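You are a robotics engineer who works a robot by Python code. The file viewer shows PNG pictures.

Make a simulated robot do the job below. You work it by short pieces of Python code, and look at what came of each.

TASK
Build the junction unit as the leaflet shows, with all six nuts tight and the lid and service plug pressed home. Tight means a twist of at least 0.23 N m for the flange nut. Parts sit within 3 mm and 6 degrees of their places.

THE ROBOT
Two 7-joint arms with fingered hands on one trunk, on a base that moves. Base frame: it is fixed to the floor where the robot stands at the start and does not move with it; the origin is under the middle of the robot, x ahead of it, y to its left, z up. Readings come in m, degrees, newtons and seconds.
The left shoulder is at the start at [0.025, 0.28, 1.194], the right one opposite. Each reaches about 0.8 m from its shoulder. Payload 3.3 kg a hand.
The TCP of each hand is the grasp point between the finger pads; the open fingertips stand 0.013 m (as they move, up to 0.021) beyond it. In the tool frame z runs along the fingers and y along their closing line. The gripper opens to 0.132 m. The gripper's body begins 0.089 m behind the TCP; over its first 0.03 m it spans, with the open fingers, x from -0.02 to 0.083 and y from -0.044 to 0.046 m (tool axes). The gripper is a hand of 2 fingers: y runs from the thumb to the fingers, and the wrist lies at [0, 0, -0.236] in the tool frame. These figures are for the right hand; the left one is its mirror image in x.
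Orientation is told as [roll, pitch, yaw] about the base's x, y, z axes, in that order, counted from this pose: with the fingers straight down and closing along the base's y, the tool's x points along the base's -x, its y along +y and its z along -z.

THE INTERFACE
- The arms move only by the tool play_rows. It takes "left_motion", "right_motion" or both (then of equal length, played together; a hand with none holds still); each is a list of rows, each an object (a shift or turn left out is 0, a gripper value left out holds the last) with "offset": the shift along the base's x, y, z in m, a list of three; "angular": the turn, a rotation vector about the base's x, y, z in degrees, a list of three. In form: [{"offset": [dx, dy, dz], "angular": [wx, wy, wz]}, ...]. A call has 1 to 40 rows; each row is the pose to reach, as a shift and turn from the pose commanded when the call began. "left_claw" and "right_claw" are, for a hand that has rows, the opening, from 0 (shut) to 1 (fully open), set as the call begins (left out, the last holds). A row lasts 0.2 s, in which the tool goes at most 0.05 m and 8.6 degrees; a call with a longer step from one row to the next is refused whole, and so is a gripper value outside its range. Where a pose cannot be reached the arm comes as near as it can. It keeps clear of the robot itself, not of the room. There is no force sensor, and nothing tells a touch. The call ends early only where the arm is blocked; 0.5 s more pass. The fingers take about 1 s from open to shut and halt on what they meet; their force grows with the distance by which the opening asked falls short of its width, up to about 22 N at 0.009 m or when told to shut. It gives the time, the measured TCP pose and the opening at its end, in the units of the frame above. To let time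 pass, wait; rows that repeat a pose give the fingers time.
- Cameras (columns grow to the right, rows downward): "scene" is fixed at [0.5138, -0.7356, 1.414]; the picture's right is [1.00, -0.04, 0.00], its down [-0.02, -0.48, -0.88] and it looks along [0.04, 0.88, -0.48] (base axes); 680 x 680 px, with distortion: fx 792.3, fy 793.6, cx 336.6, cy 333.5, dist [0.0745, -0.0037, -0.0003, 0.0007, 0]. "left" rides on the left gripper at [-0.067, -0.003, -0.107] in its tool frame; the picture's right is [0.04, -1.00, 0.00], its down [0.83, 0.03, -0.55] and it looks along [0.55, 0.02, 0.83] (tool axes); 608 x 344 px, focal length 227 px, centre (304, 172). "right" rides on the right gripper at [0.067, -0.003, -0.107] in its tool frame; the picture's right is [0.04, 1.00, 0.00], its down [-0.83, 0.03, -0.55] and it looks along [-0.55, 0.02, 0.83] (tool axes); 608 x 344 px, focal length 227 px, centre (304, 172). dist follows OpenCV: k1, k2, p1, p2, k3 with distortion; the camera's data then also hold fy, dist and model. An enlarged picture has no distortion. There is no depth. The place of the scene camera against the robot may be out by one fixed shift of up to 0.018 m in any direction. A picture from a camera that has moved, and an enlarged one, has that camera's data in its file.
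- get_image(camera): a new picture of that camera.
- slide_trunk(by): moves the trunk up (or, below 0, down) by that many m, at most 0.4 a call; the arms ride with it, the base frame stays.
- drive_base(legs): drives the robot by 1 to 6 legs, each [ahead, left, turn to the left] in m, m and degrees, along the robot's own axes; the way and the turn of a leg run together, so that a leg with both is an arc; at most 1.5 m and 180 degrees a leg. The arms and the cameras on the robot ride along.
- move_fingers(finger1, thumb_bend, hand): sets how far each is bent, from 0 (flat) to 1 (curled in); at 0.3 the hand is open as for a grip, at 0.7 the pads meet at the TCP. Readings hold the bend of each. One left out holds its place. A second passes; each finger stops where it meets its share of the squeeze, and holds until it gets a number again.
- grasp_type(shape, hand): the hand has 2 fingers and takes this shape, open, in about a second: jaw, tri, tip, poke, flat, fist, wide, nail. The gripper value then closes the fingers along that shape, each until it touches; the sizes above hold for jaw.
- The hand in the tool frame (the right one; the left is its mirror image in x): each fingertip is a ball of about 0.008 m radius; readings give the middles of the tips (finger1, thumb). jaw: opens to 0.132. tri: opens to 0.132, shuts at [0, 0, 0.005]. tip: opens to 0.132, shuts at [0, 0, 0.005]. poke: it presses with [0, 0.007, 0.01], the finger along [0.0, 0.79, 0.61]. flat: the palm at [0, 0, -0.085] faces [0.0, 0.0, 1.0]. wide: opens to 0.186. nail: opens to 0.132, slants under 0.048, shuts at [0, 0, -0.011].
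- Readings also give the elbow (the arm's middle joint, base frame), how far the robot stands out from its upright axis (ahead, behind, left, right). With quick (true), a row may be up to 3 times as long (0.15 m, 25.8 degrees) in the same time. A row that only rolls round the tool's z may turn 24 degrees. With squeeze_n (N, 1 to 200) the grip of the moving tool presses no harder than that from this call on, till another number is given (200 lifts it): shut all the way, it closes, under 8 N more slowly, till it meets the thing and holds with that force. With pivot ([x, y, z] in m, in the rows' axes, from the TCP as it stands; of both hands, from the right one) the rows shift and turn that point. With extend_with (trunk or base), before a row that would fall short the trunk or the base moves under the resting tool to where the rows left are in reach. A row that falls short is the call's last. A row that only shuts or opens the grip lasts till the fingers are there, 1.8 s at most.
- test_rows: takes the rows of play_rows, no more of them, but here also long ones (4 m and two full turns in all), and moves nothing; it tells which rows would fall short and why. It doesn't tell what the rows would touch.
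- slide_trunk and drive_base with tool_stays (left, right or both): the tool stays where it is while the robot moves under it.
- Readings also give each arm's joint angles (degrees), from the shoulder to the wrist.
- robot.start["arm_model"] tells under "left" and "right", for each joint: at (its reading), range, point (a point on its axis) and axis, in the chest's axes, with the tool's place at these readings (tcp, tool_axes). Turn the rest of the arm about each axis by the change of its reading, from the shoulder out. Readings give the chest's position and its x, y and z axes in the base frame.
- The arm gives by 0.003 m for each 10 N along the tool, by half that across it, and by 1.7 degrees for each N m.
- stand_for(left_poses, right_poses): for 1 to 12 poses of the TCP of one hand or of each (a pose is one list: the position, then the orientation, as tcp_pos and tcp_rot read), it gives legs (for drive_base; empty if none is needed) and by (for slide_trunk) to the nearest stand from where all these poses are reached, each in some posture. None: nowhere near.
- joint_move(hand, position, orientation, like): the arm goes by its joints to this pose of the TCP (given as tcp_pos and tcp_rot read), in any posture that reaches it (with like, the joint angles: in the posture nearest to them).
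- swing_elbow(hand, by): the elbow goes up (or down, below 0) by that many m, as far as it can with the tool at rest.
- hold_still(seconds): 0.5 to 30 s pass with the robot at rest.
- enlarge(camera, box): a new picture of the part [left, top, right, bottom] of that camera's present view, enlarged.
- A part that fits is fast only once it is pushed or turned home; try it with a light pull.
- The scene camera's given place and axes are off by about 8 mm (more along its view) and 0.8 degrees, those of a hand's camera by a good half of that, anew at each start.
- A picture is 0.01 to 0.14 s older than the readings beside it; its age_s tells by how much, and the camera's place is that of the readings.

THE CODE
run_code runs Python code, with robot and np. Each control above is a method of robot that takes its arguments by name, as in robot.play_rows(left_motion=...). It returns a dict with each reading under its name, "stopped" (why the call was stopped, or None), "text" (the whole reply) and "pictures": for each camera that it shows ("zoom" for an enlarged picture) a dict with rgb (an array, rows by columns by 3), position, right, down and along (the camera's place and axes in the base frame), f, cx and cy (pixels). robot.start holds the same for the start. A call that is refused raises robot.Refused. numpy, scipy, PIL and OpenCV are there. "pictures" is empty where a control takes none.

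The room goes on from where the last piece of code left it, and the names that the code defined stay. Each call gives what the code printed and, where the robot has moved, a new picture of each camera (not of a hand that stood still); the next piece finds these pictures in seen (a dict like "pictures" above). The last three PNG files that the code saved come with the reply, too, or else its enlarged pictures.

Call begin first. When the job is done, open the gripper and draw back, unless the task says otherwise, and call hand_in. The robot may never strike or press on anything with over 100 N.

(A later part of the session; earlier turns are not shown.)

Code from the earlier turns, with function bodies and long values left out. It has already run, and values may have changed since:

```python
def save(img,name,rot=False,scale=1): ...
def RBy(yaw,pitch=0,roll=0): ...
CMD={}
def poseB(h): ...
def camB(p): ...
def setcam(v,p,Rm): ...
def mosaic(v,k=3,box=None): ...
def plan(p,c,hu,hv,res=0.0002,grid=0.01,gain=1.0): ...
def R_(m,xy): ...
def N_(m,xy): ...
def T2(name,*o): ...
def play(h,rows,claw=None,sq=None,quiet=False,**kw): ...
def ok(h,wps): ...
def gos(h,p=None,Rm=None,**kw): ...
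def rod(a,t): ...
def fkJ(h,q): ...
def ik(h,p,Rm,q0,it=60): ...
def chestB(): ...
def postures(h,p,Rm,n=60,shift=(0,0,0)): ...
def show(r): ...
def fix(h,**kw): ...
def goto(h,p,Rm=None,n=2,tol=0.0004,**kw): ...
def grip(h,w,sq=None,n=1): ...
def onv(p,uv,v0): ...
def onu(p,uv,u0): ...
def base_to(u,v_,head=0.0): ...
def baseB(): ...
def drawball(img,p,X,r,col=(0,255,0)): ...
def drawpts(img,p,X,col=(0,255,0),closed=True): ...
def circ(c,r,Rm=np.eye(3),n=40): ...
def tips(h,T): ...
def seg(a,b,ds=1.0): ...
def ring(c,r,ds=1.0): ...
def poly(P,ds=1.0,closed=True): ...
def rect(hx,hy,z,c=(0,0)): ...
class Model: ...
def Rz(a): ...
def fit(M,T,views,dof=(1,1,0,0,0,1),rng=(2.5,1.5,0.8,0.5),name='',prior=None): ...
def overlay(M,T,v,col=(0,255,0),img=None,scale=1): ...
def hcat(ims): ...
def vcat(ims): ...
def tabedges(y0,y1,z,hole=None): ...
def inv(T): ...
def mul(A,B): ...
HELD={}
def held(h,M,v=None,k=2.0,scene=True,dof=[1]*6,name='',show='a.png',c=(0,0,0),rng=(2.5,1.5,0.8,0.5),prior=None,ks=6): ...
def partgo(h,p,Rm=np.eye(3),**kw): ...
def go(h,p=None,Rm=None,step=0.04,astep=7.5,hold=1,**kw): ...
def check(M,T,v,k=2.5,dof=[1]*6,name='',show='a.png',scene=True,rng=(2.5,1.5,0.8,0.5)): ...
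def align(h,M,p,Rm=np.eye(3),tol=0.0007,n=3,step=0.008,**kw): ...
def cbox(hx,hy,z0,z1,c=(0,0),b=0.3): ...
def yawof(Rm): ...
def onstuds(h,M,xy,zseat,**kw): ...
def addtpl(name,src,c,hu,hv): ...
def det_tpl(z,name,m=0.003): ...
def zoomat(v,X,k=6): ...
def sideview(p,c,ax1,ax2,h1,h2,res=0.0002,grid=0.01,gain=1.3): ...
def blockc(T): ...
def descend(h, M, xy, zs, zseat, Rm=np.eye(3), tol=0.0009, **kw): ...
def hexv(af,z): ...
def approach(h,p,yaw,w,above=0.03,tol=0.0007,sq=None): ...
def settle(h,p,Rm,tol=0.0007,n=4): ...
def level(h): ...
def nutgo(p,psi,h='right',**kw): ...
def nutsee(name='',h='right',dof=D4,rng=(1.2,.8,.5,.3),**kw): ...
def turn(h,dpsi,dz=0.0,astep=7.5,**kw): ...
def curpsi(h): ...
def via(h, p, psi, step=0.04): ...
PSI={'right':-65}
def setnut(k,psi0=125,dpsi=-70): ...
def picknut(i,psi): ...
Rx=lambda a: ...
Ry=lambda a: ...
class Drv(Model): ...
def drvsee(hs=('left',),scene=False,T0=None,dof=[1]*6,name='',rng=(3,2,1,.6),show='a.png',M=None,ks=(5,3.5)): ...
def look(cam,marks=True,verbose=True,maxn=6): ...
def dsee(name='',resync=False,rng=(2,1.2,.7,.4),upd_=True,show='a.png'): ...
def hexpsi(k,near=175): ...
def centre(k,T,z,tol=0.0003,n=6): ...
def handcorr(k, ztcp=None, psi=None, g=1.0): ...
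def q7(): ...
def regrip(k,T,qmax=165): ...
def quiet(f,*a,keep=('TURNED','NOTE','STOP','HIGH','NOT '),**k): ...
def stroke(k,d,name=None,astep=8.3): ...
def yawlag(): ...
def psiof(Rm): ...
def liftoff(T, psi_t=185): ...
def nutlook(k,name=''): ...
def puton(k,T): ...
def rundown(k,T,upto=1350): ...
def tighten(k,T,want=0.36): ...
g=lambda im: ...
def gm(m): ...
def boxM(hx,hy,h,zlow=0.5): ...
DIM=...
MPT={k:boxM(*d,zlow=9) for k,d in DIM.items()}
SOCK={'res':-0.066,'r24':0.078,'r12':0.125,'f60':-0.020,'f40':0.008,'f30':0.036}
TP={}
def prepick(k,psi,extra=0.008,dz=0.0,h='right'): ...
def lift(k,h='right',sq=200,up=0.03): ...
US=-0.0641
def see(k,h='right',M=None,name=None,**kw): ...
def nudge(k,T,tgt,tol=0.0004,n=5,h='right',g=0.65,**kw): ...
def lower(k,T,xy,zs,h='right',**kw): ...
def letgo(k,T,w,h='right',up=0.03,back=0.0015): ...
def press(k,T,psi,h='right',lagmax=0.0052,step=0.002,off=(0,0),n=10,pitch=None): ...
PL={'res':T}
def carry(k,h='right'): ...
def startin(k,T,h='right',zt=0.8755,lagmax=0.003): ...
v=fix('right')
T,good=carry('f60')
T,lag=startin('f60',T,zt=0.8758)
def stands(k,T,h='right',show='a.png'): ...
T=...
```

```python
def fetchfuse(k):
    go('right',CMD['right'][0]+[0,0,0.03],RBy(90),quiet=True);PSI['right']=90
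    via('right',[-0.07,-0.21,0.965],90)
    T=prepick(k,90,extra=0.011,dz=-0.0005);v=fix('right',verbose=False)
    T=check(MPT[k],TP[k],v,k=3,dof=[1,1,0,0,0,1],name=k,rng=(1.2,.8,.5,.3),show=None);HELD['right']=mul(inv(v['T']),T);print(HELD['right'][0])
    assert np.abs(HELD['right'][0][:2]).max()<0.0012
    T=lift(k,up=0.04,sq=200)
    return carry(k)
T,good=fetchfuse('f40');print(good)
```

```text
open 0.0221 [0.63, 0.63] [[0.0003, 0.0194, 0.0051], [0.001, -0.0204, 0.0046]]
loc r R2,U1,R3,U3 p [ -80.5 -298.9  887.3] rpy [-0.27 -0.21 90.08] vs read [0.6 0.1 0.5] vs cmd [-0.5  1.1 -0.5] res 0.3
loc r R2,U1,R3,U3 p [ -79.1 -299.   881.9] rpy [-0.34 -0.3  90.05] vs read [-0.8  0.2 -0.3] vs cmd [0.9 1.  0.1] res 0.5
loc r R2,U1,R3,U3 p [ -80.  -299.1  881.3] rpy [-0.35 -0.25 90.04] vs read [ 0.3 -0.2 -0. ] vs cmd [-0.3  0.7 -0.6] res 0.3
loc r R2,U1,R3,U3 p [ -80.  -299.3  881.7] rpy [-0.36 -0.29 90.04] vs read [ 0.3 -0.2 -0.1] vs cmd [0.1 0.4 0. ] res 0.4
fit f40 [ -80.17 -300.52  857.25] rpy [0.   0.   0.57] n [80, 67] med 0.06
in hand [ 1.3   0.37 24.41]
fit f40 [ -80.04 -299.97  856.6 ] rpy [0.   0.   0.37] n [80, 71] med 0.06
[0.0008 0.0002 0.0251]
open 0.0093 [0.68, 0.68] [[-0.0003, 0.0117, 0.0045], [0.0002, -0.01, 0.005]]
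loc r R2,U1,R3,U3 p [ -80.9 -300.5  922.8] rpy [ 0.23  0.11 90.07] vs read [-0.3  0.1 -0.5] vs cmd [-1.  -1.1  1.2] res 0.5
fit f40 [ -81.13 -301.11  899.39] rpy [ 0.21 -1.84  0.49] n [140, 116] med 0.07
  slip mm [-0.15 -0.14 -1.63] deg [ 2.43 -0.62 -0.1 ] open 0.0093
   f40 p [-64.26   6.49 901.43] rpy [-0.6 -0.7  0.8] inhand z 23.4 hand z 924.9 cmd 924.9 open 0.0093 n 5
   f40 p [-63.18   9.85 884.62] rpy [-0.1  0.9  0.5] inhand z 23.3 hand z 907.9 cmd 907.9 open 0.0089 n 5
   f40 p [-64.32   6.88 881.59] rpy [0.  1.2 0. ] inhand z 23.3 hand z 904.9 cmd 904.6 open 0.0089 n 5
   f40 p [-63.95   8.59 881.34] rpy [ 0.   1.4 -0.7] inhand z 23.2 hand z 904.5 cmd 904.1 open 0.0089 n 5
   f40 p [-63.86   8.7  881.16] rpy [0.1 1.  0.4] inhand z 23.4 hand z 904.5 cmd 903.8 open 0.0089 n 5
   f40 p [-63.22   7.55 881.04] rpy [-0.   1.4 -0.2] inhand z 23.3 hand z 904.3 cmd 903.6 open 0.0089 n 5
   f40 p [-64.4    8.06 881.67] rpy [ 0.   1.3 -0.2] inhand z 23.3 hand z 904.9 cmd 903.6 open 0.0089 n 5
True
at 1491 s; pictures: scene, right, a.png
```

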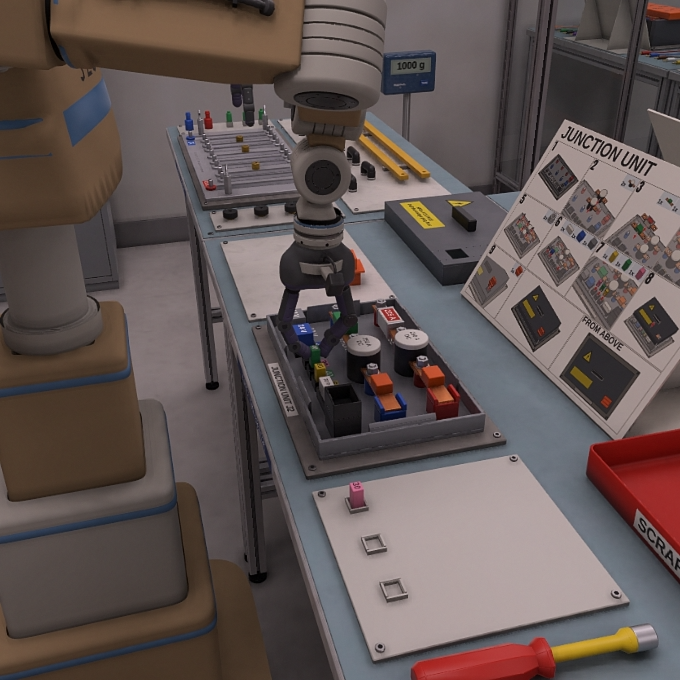

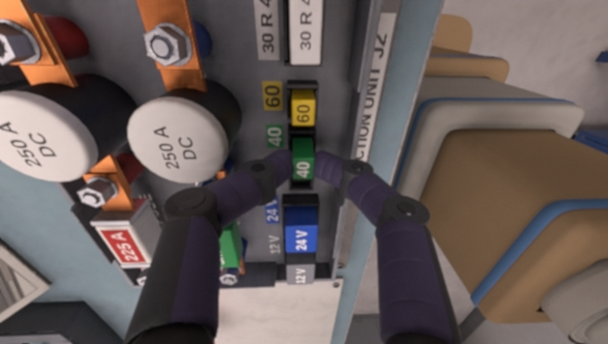

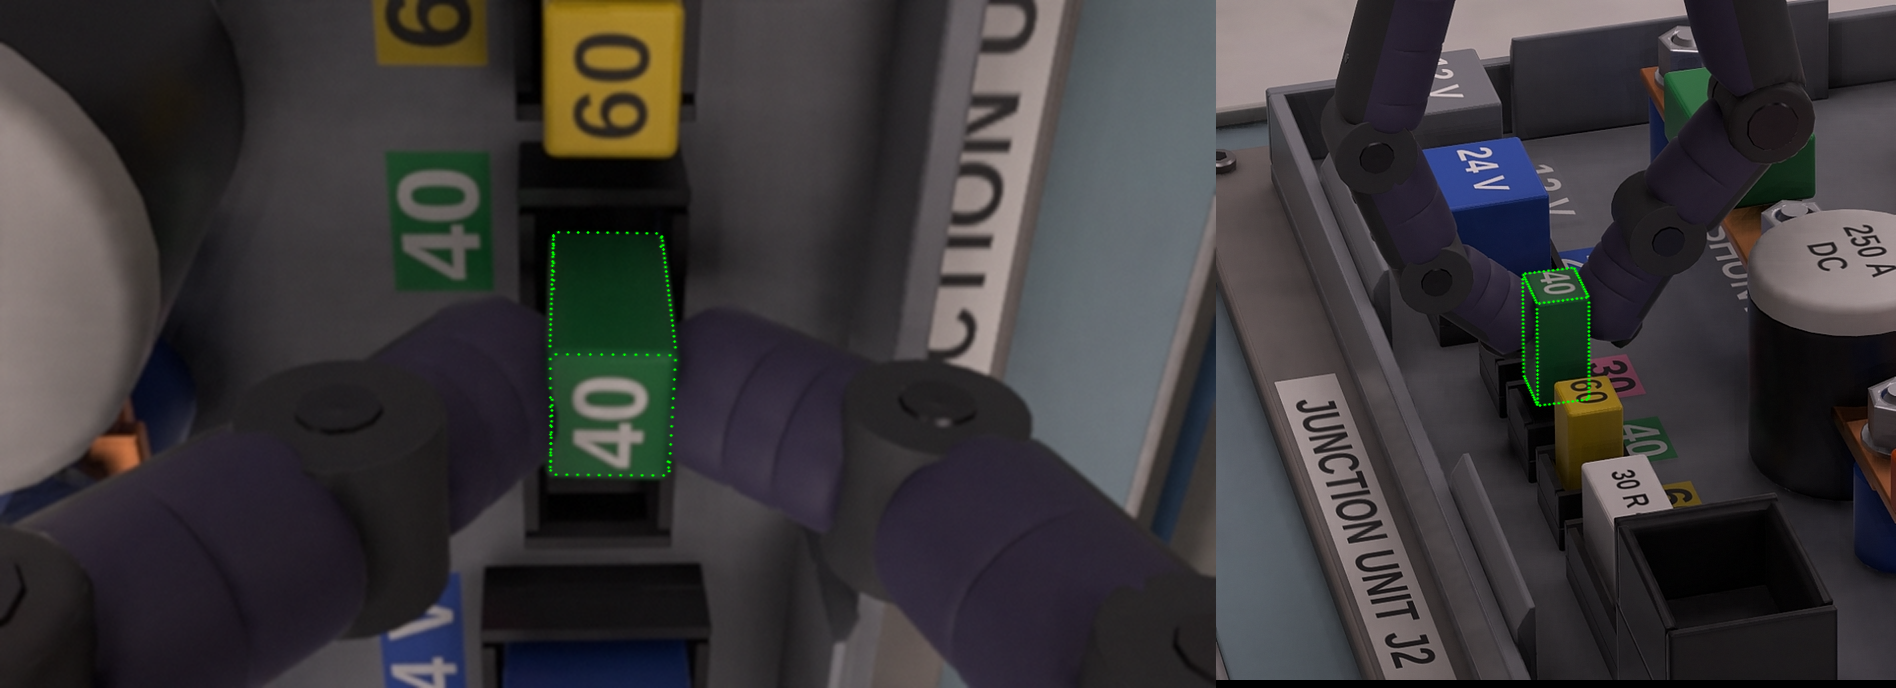

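```python
def seatfuse(k,T):
    T,lag=startin(k,T,zt=0.8758);print(lag)
    if T[0][2]<0.8772 and np.abs(T[1][:2,2]).max()<0.07:
        T=letgo(k,T,0.0165,back=max(0,lag-0.0007))
        if np.abs(T[1][:2,2]).max()<0.07 and T[0][2]<0.8785:
            T=press(k,T,90,lagmax=0.0048);PL[k]=T
    return T
T=seatfuse('f40',T)
```

```text
f40 p [-64.06   7.35 879.33] rpy [ 0.1  1.3 -0.2] inhand z 23.4 hand z 902.7 cmd 901.1 open 0.0089 n 5
   f40 p [-64.41   7.87 878.27] rpy [-0.3  0.5 -0.6] inhand z 23.0 hand z 901.3 cmd 899.1 open 0.0088 n 5
   f40 p [-64.2    8.02 876.98] rpy [-1.1 -0.4  0.2] inhand z 23.0 hand z 900.0 cmd 897.6 open 0.0088 n 5
   f40 p [-64.15   7.29 876.68] rpy [-1.  -0.2  0.2] inhand z 22.3 hand z 899.0 cmd 896.1 open 0.0089 n 5
   f40 p [-63.99   7.35 876.37] rpy [-1.  -0.1  0.3] inhand z 22.4 hand z 898.7 cmd 894.6 open 0.0089 n 5
   f40 p [-63.81   8.07 875.  ] rpy [-0.  -0.2  0.5] inhand z 22.4 hand z 897.4 cmd 893.1 open 0.009 n 5
0.00304161430290395
open 0.0173 [0.66, 0.65] [[-0.0003, 0.0157, 0.005], [-0.0007, -0.0156, 0.0036]]
fit f40 [-64.12   8.01 875.02] rpy [-0.27  1.33 -2.42] n [94, 93] med 0.15
  top [-63.52   8.11 900.71]
open 0.0 [0.71, 0.7] [[-0.0006, 0.0048, 0.005], [-0.0001, -0.0053, 0.0042]]
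  press hand [-64.3   7.8 913.9] lag 0.6 -> bottom about 875.8
  press hand [-63.6   7.8 913.5] lag 2.1 -> bottom about 875.4
  press hand [-63.3   7.9 913.2] lag 3.8 -> bottom about 875.1
  press hand [-63.4   7.7 910.7] lag 3.4 -> bottom about 872.6
  press hand [-63.2   7.8 909.1] lag 3.8 -> bottom about 871.0
  press hand [-63.1   7.8 909. ] lag 5.6 -> bottom about 870.9
open 0.0406 [0.58, 0.57] [[-0.0002, 0.0285, 0.0051], [-0.0003, -0.0282, 0.0041]]
fit f40 [-64.84   8.   870.95] rpy [ 0.04  3.86 -0.01] n [91, 88] med 0.14
  top [-63.11   7.98 896.6 ]
at 1507 s; pictures: scene, right, b.png, a.png
```

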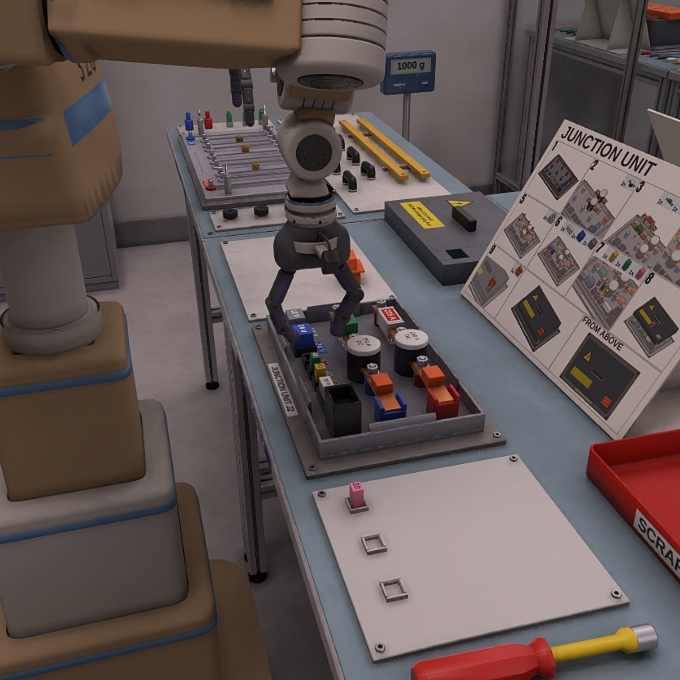

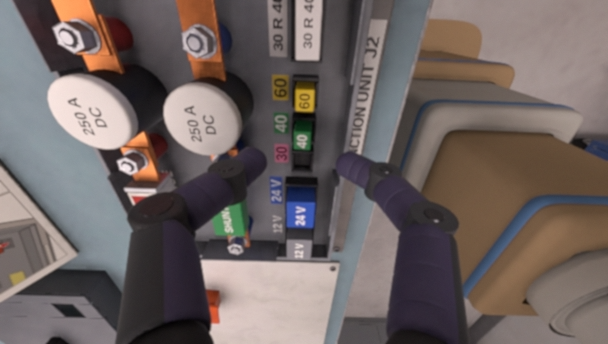

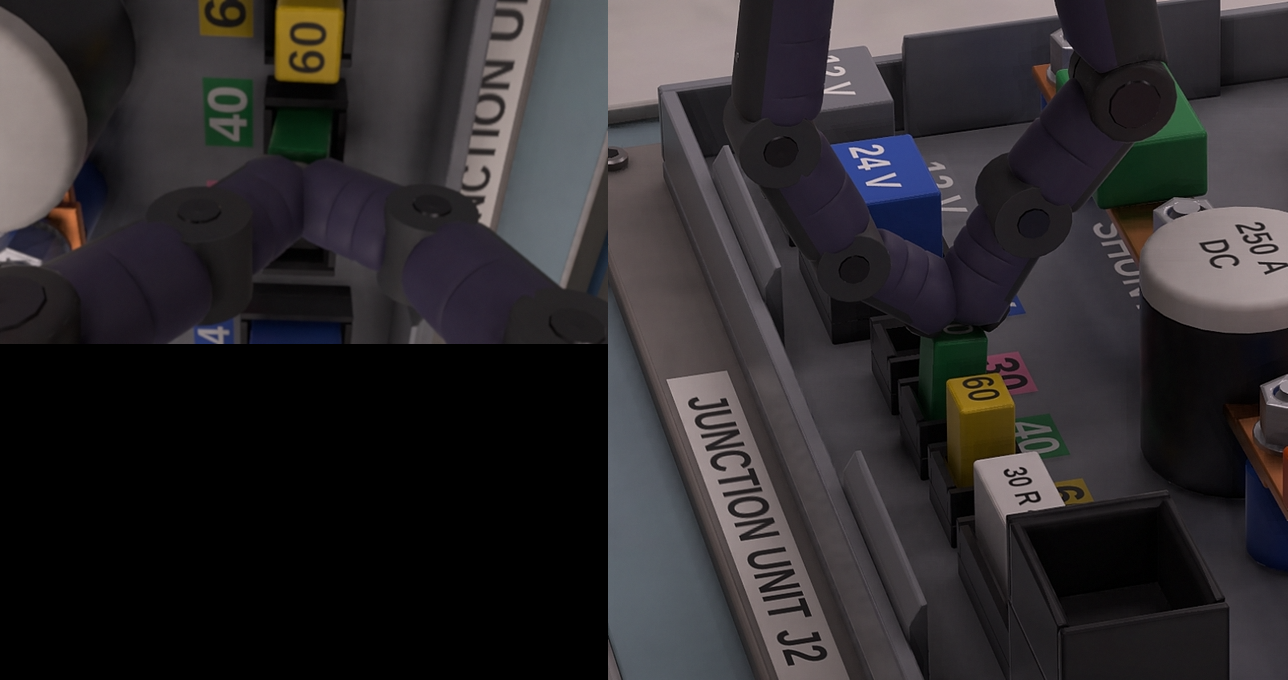

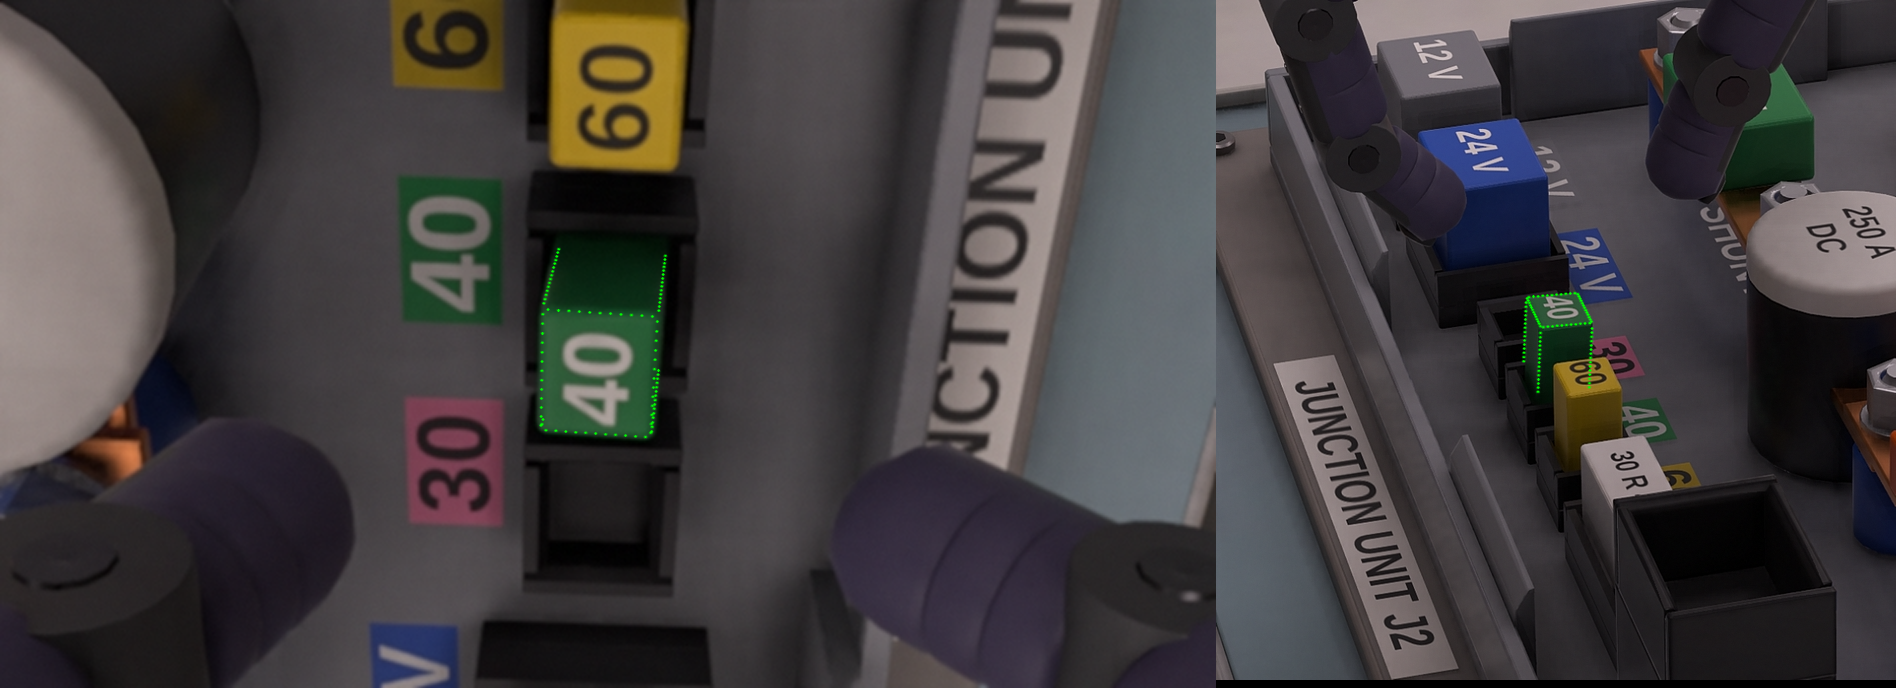

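```python
def upright(k,T,d,psi=90,h='right'):
    grip(h,0.0,sq=200,n=2);top=T[0]+T[1]@[0,0,DIM[k][2]/1000]
    gos(h,[top[0],top[1],top[2]+0.02],RBy(psi),step=0.01,quiet=True);v=fix(h,verbose=False)
    v=quiet(settle,h,np.array([top[0],top[1],top[2]+0.014]),RBy(psi),0.0005,3,keep=());p0=v['T'][0].copy()
    go(h,CMD[h][0]+[0,0,-0.0045],step=0.002,quiet=True)
    for i in range(5):
        v=look(h,verbose=False);p=v['T'][0];print('  hand',np.round(p*1000,1),'cmd',np.round(CMD[h][0]*1000,1))
        e=top[:2]+d-p[:2]
        if e@d<=0.0002*np.linalg.norm(d): break
        go(h,CMD[h][0]+np.r_[d/np.linalg.norm(d)*0.0006,0],step=0.002,quiet=True)
    go(h,CMD[h][0]+[0,0,0.008],step=0.003,quiet=True);go(h,CMD[h][0]+[0,0,0.022],step=0.012,quiet=True);grip(h,0.04)
    return stands(k,T,h)
T=upright('f40',T,np.array([-0.001,0]));PL['f40']=T
```

```text
open 0.0002 [0.71, 0.71] [[0.0004, 0.0044, 0.005], [0.0, -0.0067, 0.0034]]
  hand [-63.8   7.9 909.9] cmd [-63.6   8.2 906.4]
  hand [-64.    7.9 909.8] cmd [-64.2   8.2 906.4]
open 0.0389 [0.58, 0.58] [[0.0001, 0.0267, 0.0046], [-0.0004, -0.0277, 0.0051]]
fit f40 [-65.06   8.   870.9 ] rpy [ 0.32  3.61 -0.18] n [86, 87] med 0.13
  top [-63.44   7.86 896.55]
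at 1516 s; pictures: scene, a.png
```

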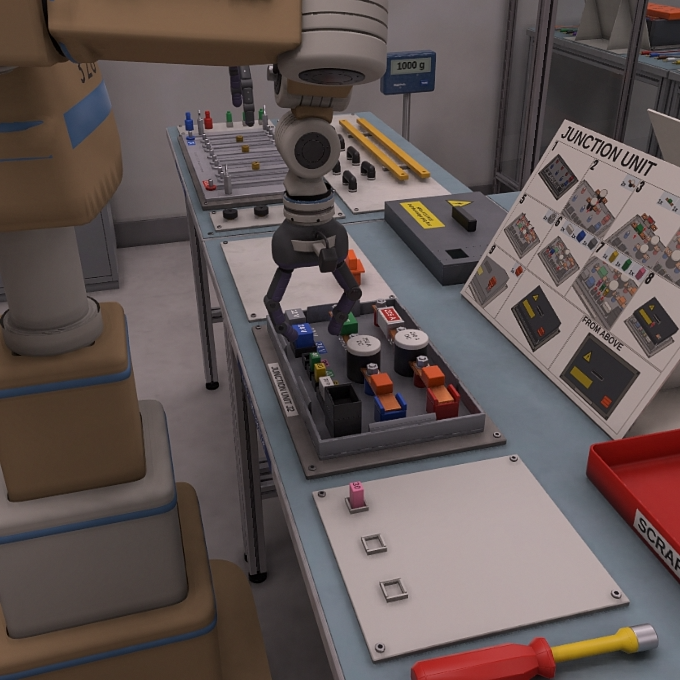

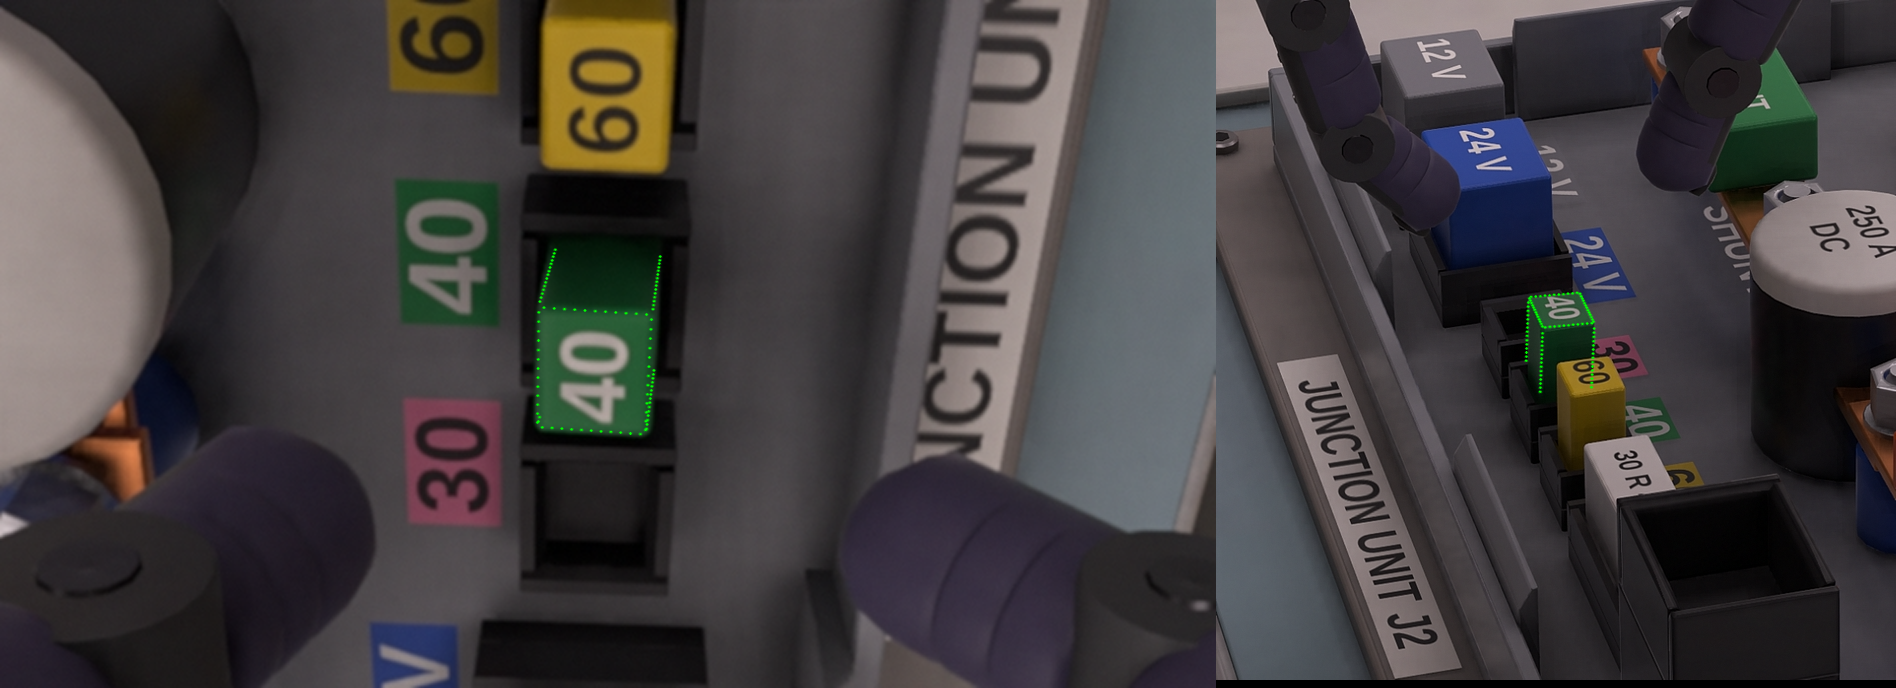

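```python
T,good=fetchfuse('f30');print(good)
```

```text
open 0.0214 [0.64, 0.63] [[0.0001, 0.0175, 0.0048], [-0.0003, -0.0185, 0.0049]]
loc r U1,R3,U3 p [ -80.  -240.3  886.9] rpy [ 0.08  0.3  89.84] vs read [-0.4  0.1 -0.2] vs cmd [ 0.  -0.3 -0.9] res 0.4
loc r U1,R3,U3 p [ -79.7 -239.3  883.6] rpy [-0.   -0.12 89.8 ] vs read [-0.1  0.3 -0.4] vs cmd [0.3 0.7 1.8] res 0.3
loc r U1,R3,U3 p [ -79.5 -239.5  882.3] rpy [ 0.02 -0.16 89.85] vs read [-0.5  0.4 -0.3] vs cmd [ 0.4  0.3 -0.1] res 0.3
fit f30 [ -80.28 -240.95  857.56] rpy [0.   0.   0.98] n [79, 93] med 0.05
in hand [ 1.54  0.75 24.71]
fit f30 [ -79.97 -239.86  856.6 ] rpy [0.   0.   0.46] n [79, 92] med 0.05
[0.0005 0.0004 0.0257]
open 0.008 [0.68, 0.68] [[-0.0001, 0.0116, 0.005], [-0.0001, -0.0097, 0.0039]]
loc r U1,R3,U3,t40,t30 p [ -80.7 -241.5  921.5] rpy [-0.   -0.29 89.87] vs read [ 0.3 -0.5 -0.4] vs cmd [-1.2 -2.1 -0.8] res 0.9
fit f30 [ -81.1  -242.43  897.68] rpy [ 0.15 -1.79  0.46] n [128, 114] med 0.07
  slip mm [ 0.55 -0.04 -1.85] deg [ 1.76 -0.03  0.01] open 0.0079
   f30 p [-63.35  36.01 899.27] rpy [ 0.7 -0.3 -0.2] inhand z 24.2 hand z 923.4 cmd 923.4 open 0.0079 n 5
   f30 p [-64.6   36.64 884.2 ] rpy [ 0.3  0.7 -0.5] inhand z 24.0 hand z 908.1 cmd 908.1 open 0.008 n 6
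   f30 p [-63.53  37.01 881.71] rpy [ 0.2  0.6 -0.4] inhand z 24.0 hand z 905.7 cmd 905.3 open 0.008 n 6
   f30 p [-63.92  36.32 881.44] rpy [ 0.1  0.6 -0.4] inhand z 24.1 hand z 905.5 cmd 904.6 open 0.008 n 6
True
at 1536 s; pictures: scene, right, a.png
```

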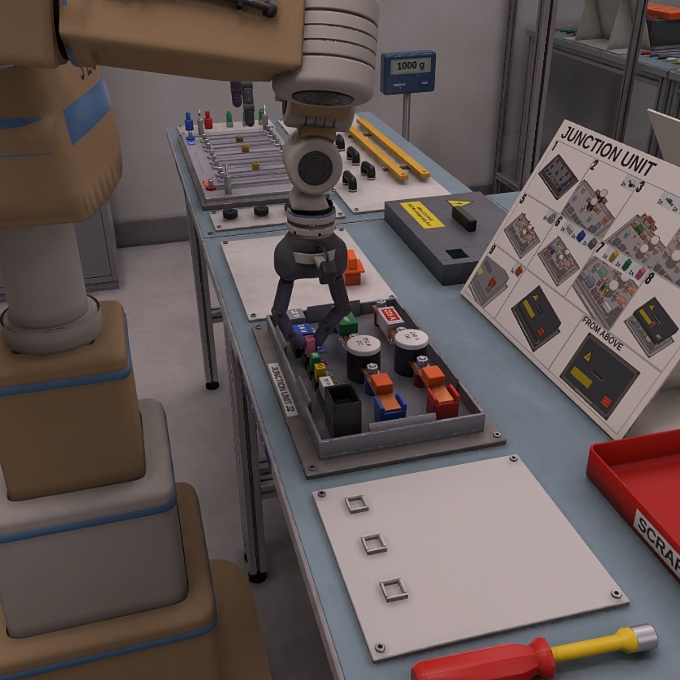

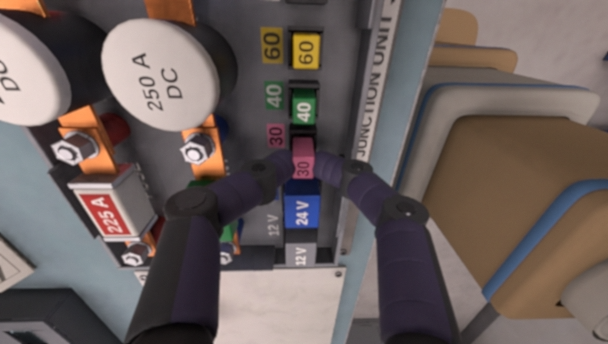

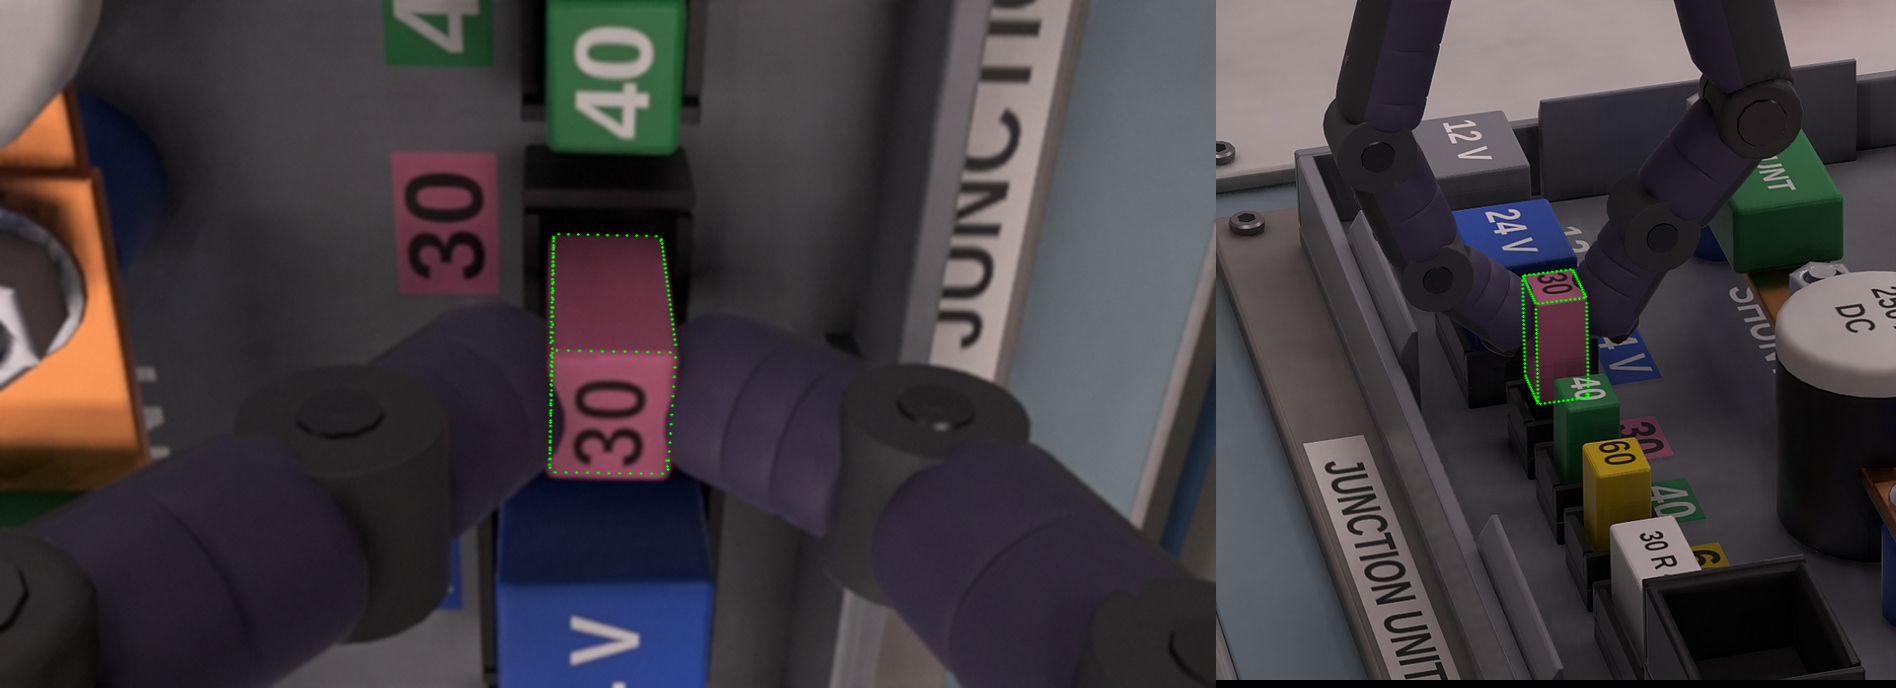

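```python
def press(k,T,psi,h='right',lagmax=0.0052,step=0.0015,n=12):
    grip(h,0.0,sq=200,n=2);Rm=RBy(psi)
    top=T[0]+T[1]@[0,0,DIM[k][2]/1000];xy=top[:2]
    gos(h,[*xy,top[2]+0.02],Rm,step=0.01,quiet=True);v=fix(h,verbose=False)
    v=quiet(settle,h,np.array([*xy,top[2]+0.015]),Rm,0.0005,3,keep=());p=v['T'][0];ref=p[:2]+(np.array([US,SOCK[k]])-xy)
    for i in range(n):
        e=(ref-p[:2])*0.6 if i else np.zeros(2)
        go(h,CMD[h][0]+[e[0],e[1],-step],step=0.002,quiet=True);v=look(h,verbose=False);p=v['T'][0]
        lag=p[2]-CMD[h][0][2]
        print('  press hand',np.round(p*1000,1),'lag %.1f'%(lag*1000),'-> bottom about %.1f'%(p[2]*1000-12.4-DIM[k][2]))
        if lag>lagmax: break
    X=T[0]+[0,0,0.018];save(hcat([zoomat(v,X,3)['rgb'],zoomat(look('scene'),X,6)['rgb']]),'b.png')
    go(h,CMD[h][0]+[0,0,0.012],step=0.004,quiet=True);go(h,CMD[h][0]+[0,0,0.02],step=0.012,quiet=True);grip(h,0.04)
    return stands(k,(np.array([US,SOCK[k],max(0.871,p[2]-0.0124-DIM[k][2]/1000)]),np.eye(3)),h)
T=seatfuse('f30',T)
```

```text
f30 p [-63.97  37.1  879.22] rpy [ 0.2  0.8 -0.7] inhand z 23.9 hand z 903.1 cmd 902.1 open 0.008 n 6
   f30 p [-64.31  35.78 878.06] rpy [ 0.5  1.6 -0.4] inhand z 23.8 hand z 901.8 cmd 900.1 open 0.0081 n 6
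   f30 p [-64.3   35.93 877.  ] rpy [ 0.4  2.4 -0.6] inhand z 23.6 hand z 900.5 cmd 898.6 open 0.008 n 6
   f30 p [-64.32  36.23 876.36] rpy [ 1.5  2.1 -0.8] inhand z 23.7 hand z 900.0 cmd 897.1 open 0.0081 n 6
   f30 p [-64.57  37.02 874.91] rpy [ 1.3  2.2 -0.3] inhand z 23.7 hand z 898.5 cmd 895.6 open 0.0084 n 6
0.0020881995825732247
open 0.0163 [0.66, 0.65] [[0.0001, 0.0147, 0.0047], [0.0, -0.0155, 0.0042]]
fit f30 [-63.78  37.91 874.42] rpy [2.79 1.3  0.82] n [72, 84] med 0.05
  top [-63.18  36.67 900.08]
open 0.0 [0.71, 0.7] [[-0.0001, 0.0055, 0.0043], [-0.0004, -0.0042, 0.0035]]
  press hand [-62.6  36.4 913.8] lag 0.4 -> bottom about 875.7
  press hand [-63.3  36.7 913.7] lag 1.7 -> bottom about 875.6
  press hand [-63.2  36.7 913.5] lag 3.1 -> bottom about 875.4
  press hand [-63.7  36.5 913.2] lag 4.3 -> bottom about 875.1
  press hand [-63.   36.5 912.5] lag 5.0 -> bottom about 874.4
open 0.0407 [0.58, 0.57] [[-0.0003, 0.0265, 0.0053], [0.0005, -0.029, 0.0035]]
fit f30 [-64.08  36.01 874.06] rpy [0.31 1.44 1.64] n [89, 83] med 0.07
  top [-63.43  35.89 899.75]
at 1551 s; pictures: scene, right, b.png, a.png
```

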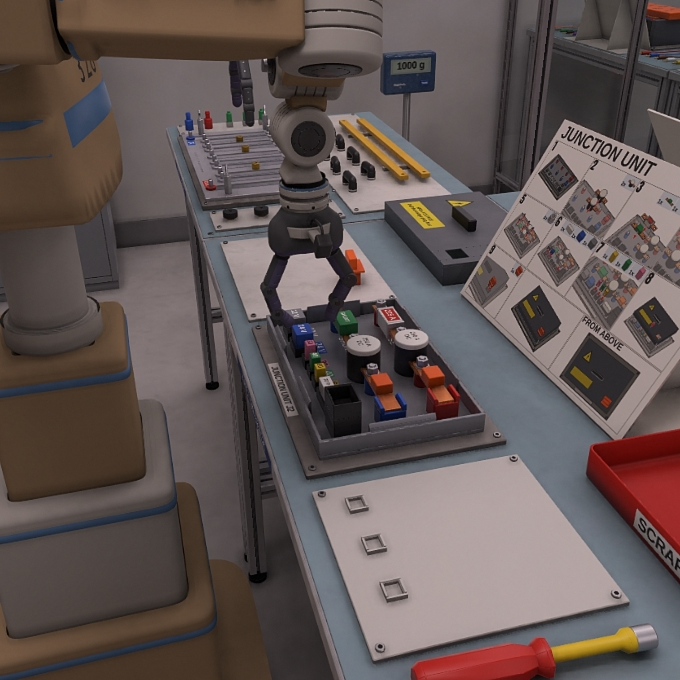

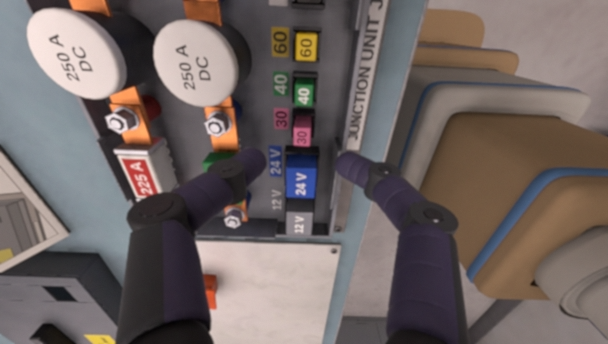

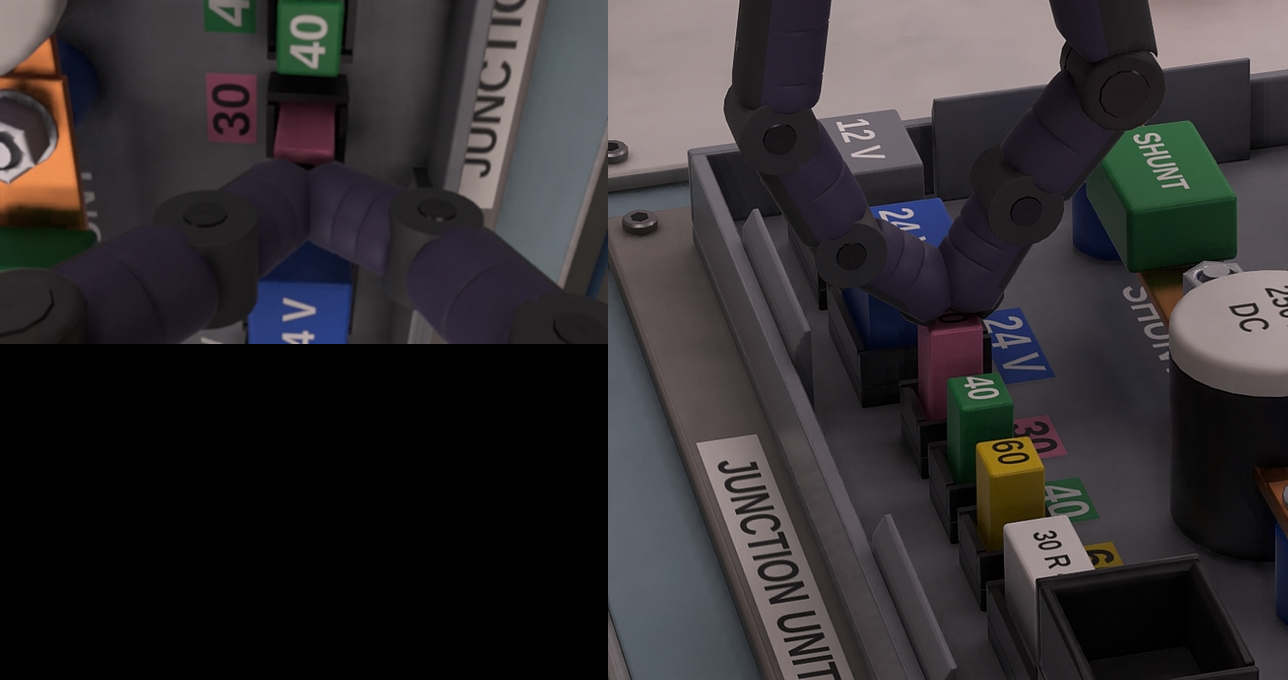

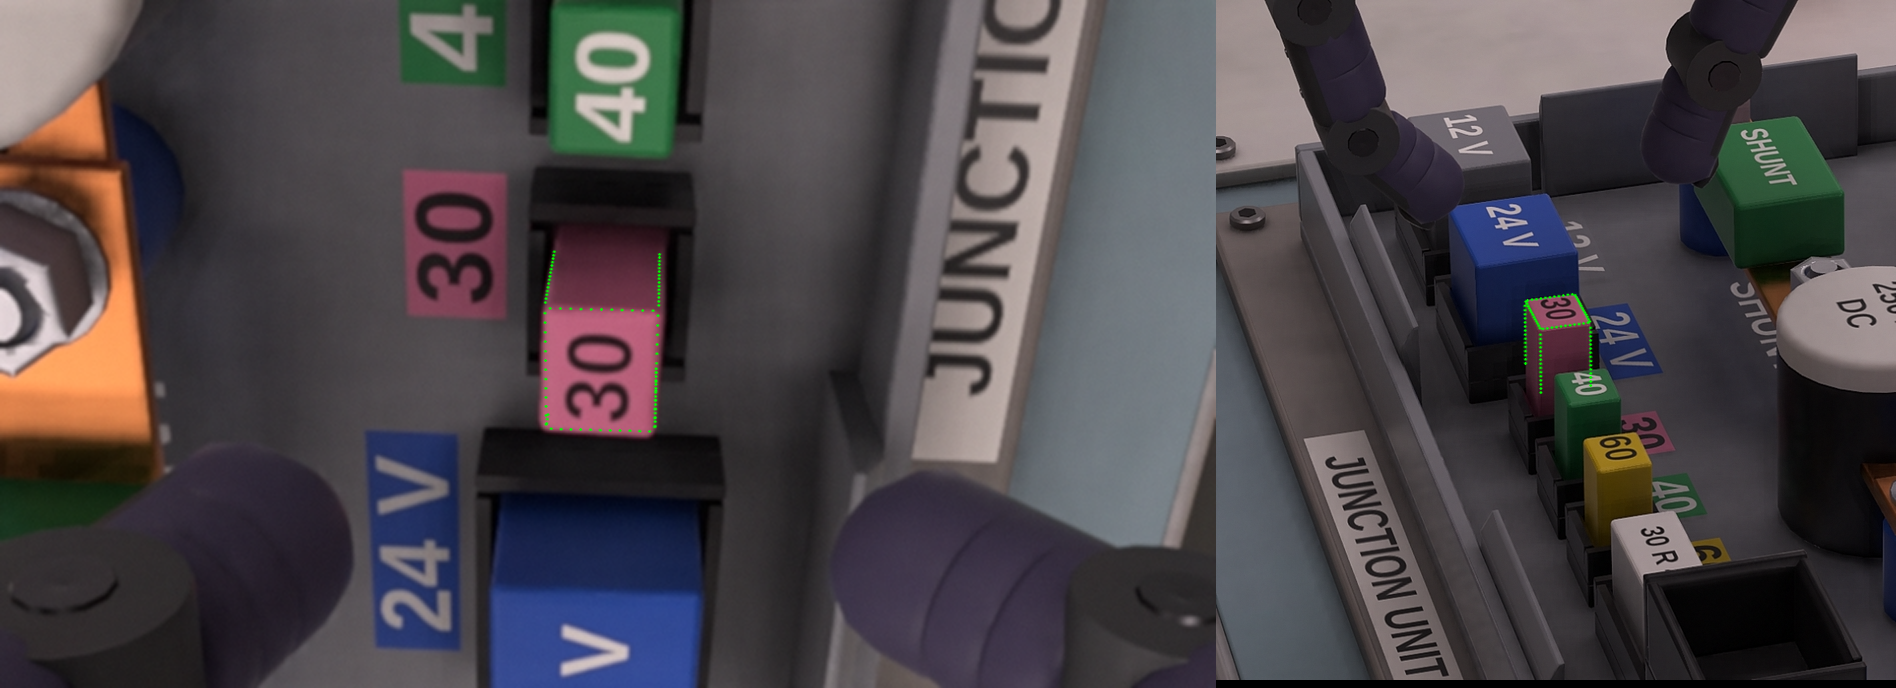

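```python
T=press('f30',T,90,lagmax=0.0066,step=0.002);PL['f30']=T
```

```text
open 0.0 [0.72, 0.71] [[0.0001, 0.0035, 0.0051], [-0.0003, -0.0061, 0.0035]]
  press hand [-63.   36.  912.8] lag 0.4 -> bottom about 874.7
  press hand [-63.7  35.8 912.4] lag 2.0 -> bottom about 874.3
  press hand [-65.   35.8 911.6] lag 3.3 -> bottom about 873.5
  press hand [-64.   36.1 909.5] lag 3.2 -> bottom about 871.4
  press hand [-64.6  36.2 908.6] lag 4.2 -> bottom about 870.5
  press hand [-64.9  36.  908. ] lag 5.7 -> bottom about 869.9
  press hand [-65.   36.1 907.8] lag 7.4 -> bottom about 869.7
open 0.04 [0.58, 0.58] [[-0.0009, 0.0279, 0.0047], [-0.0006, -0.0292, 0.0055]]
fit f30 [-63.88  36.01 870.7 ] rpy [ 0.69 -0.76  1.57] n [81, 79] med 0.07
  top [-64.21  35.69 896.39]
at 1564 s; pictures: scene, right, b.png, a.png
```

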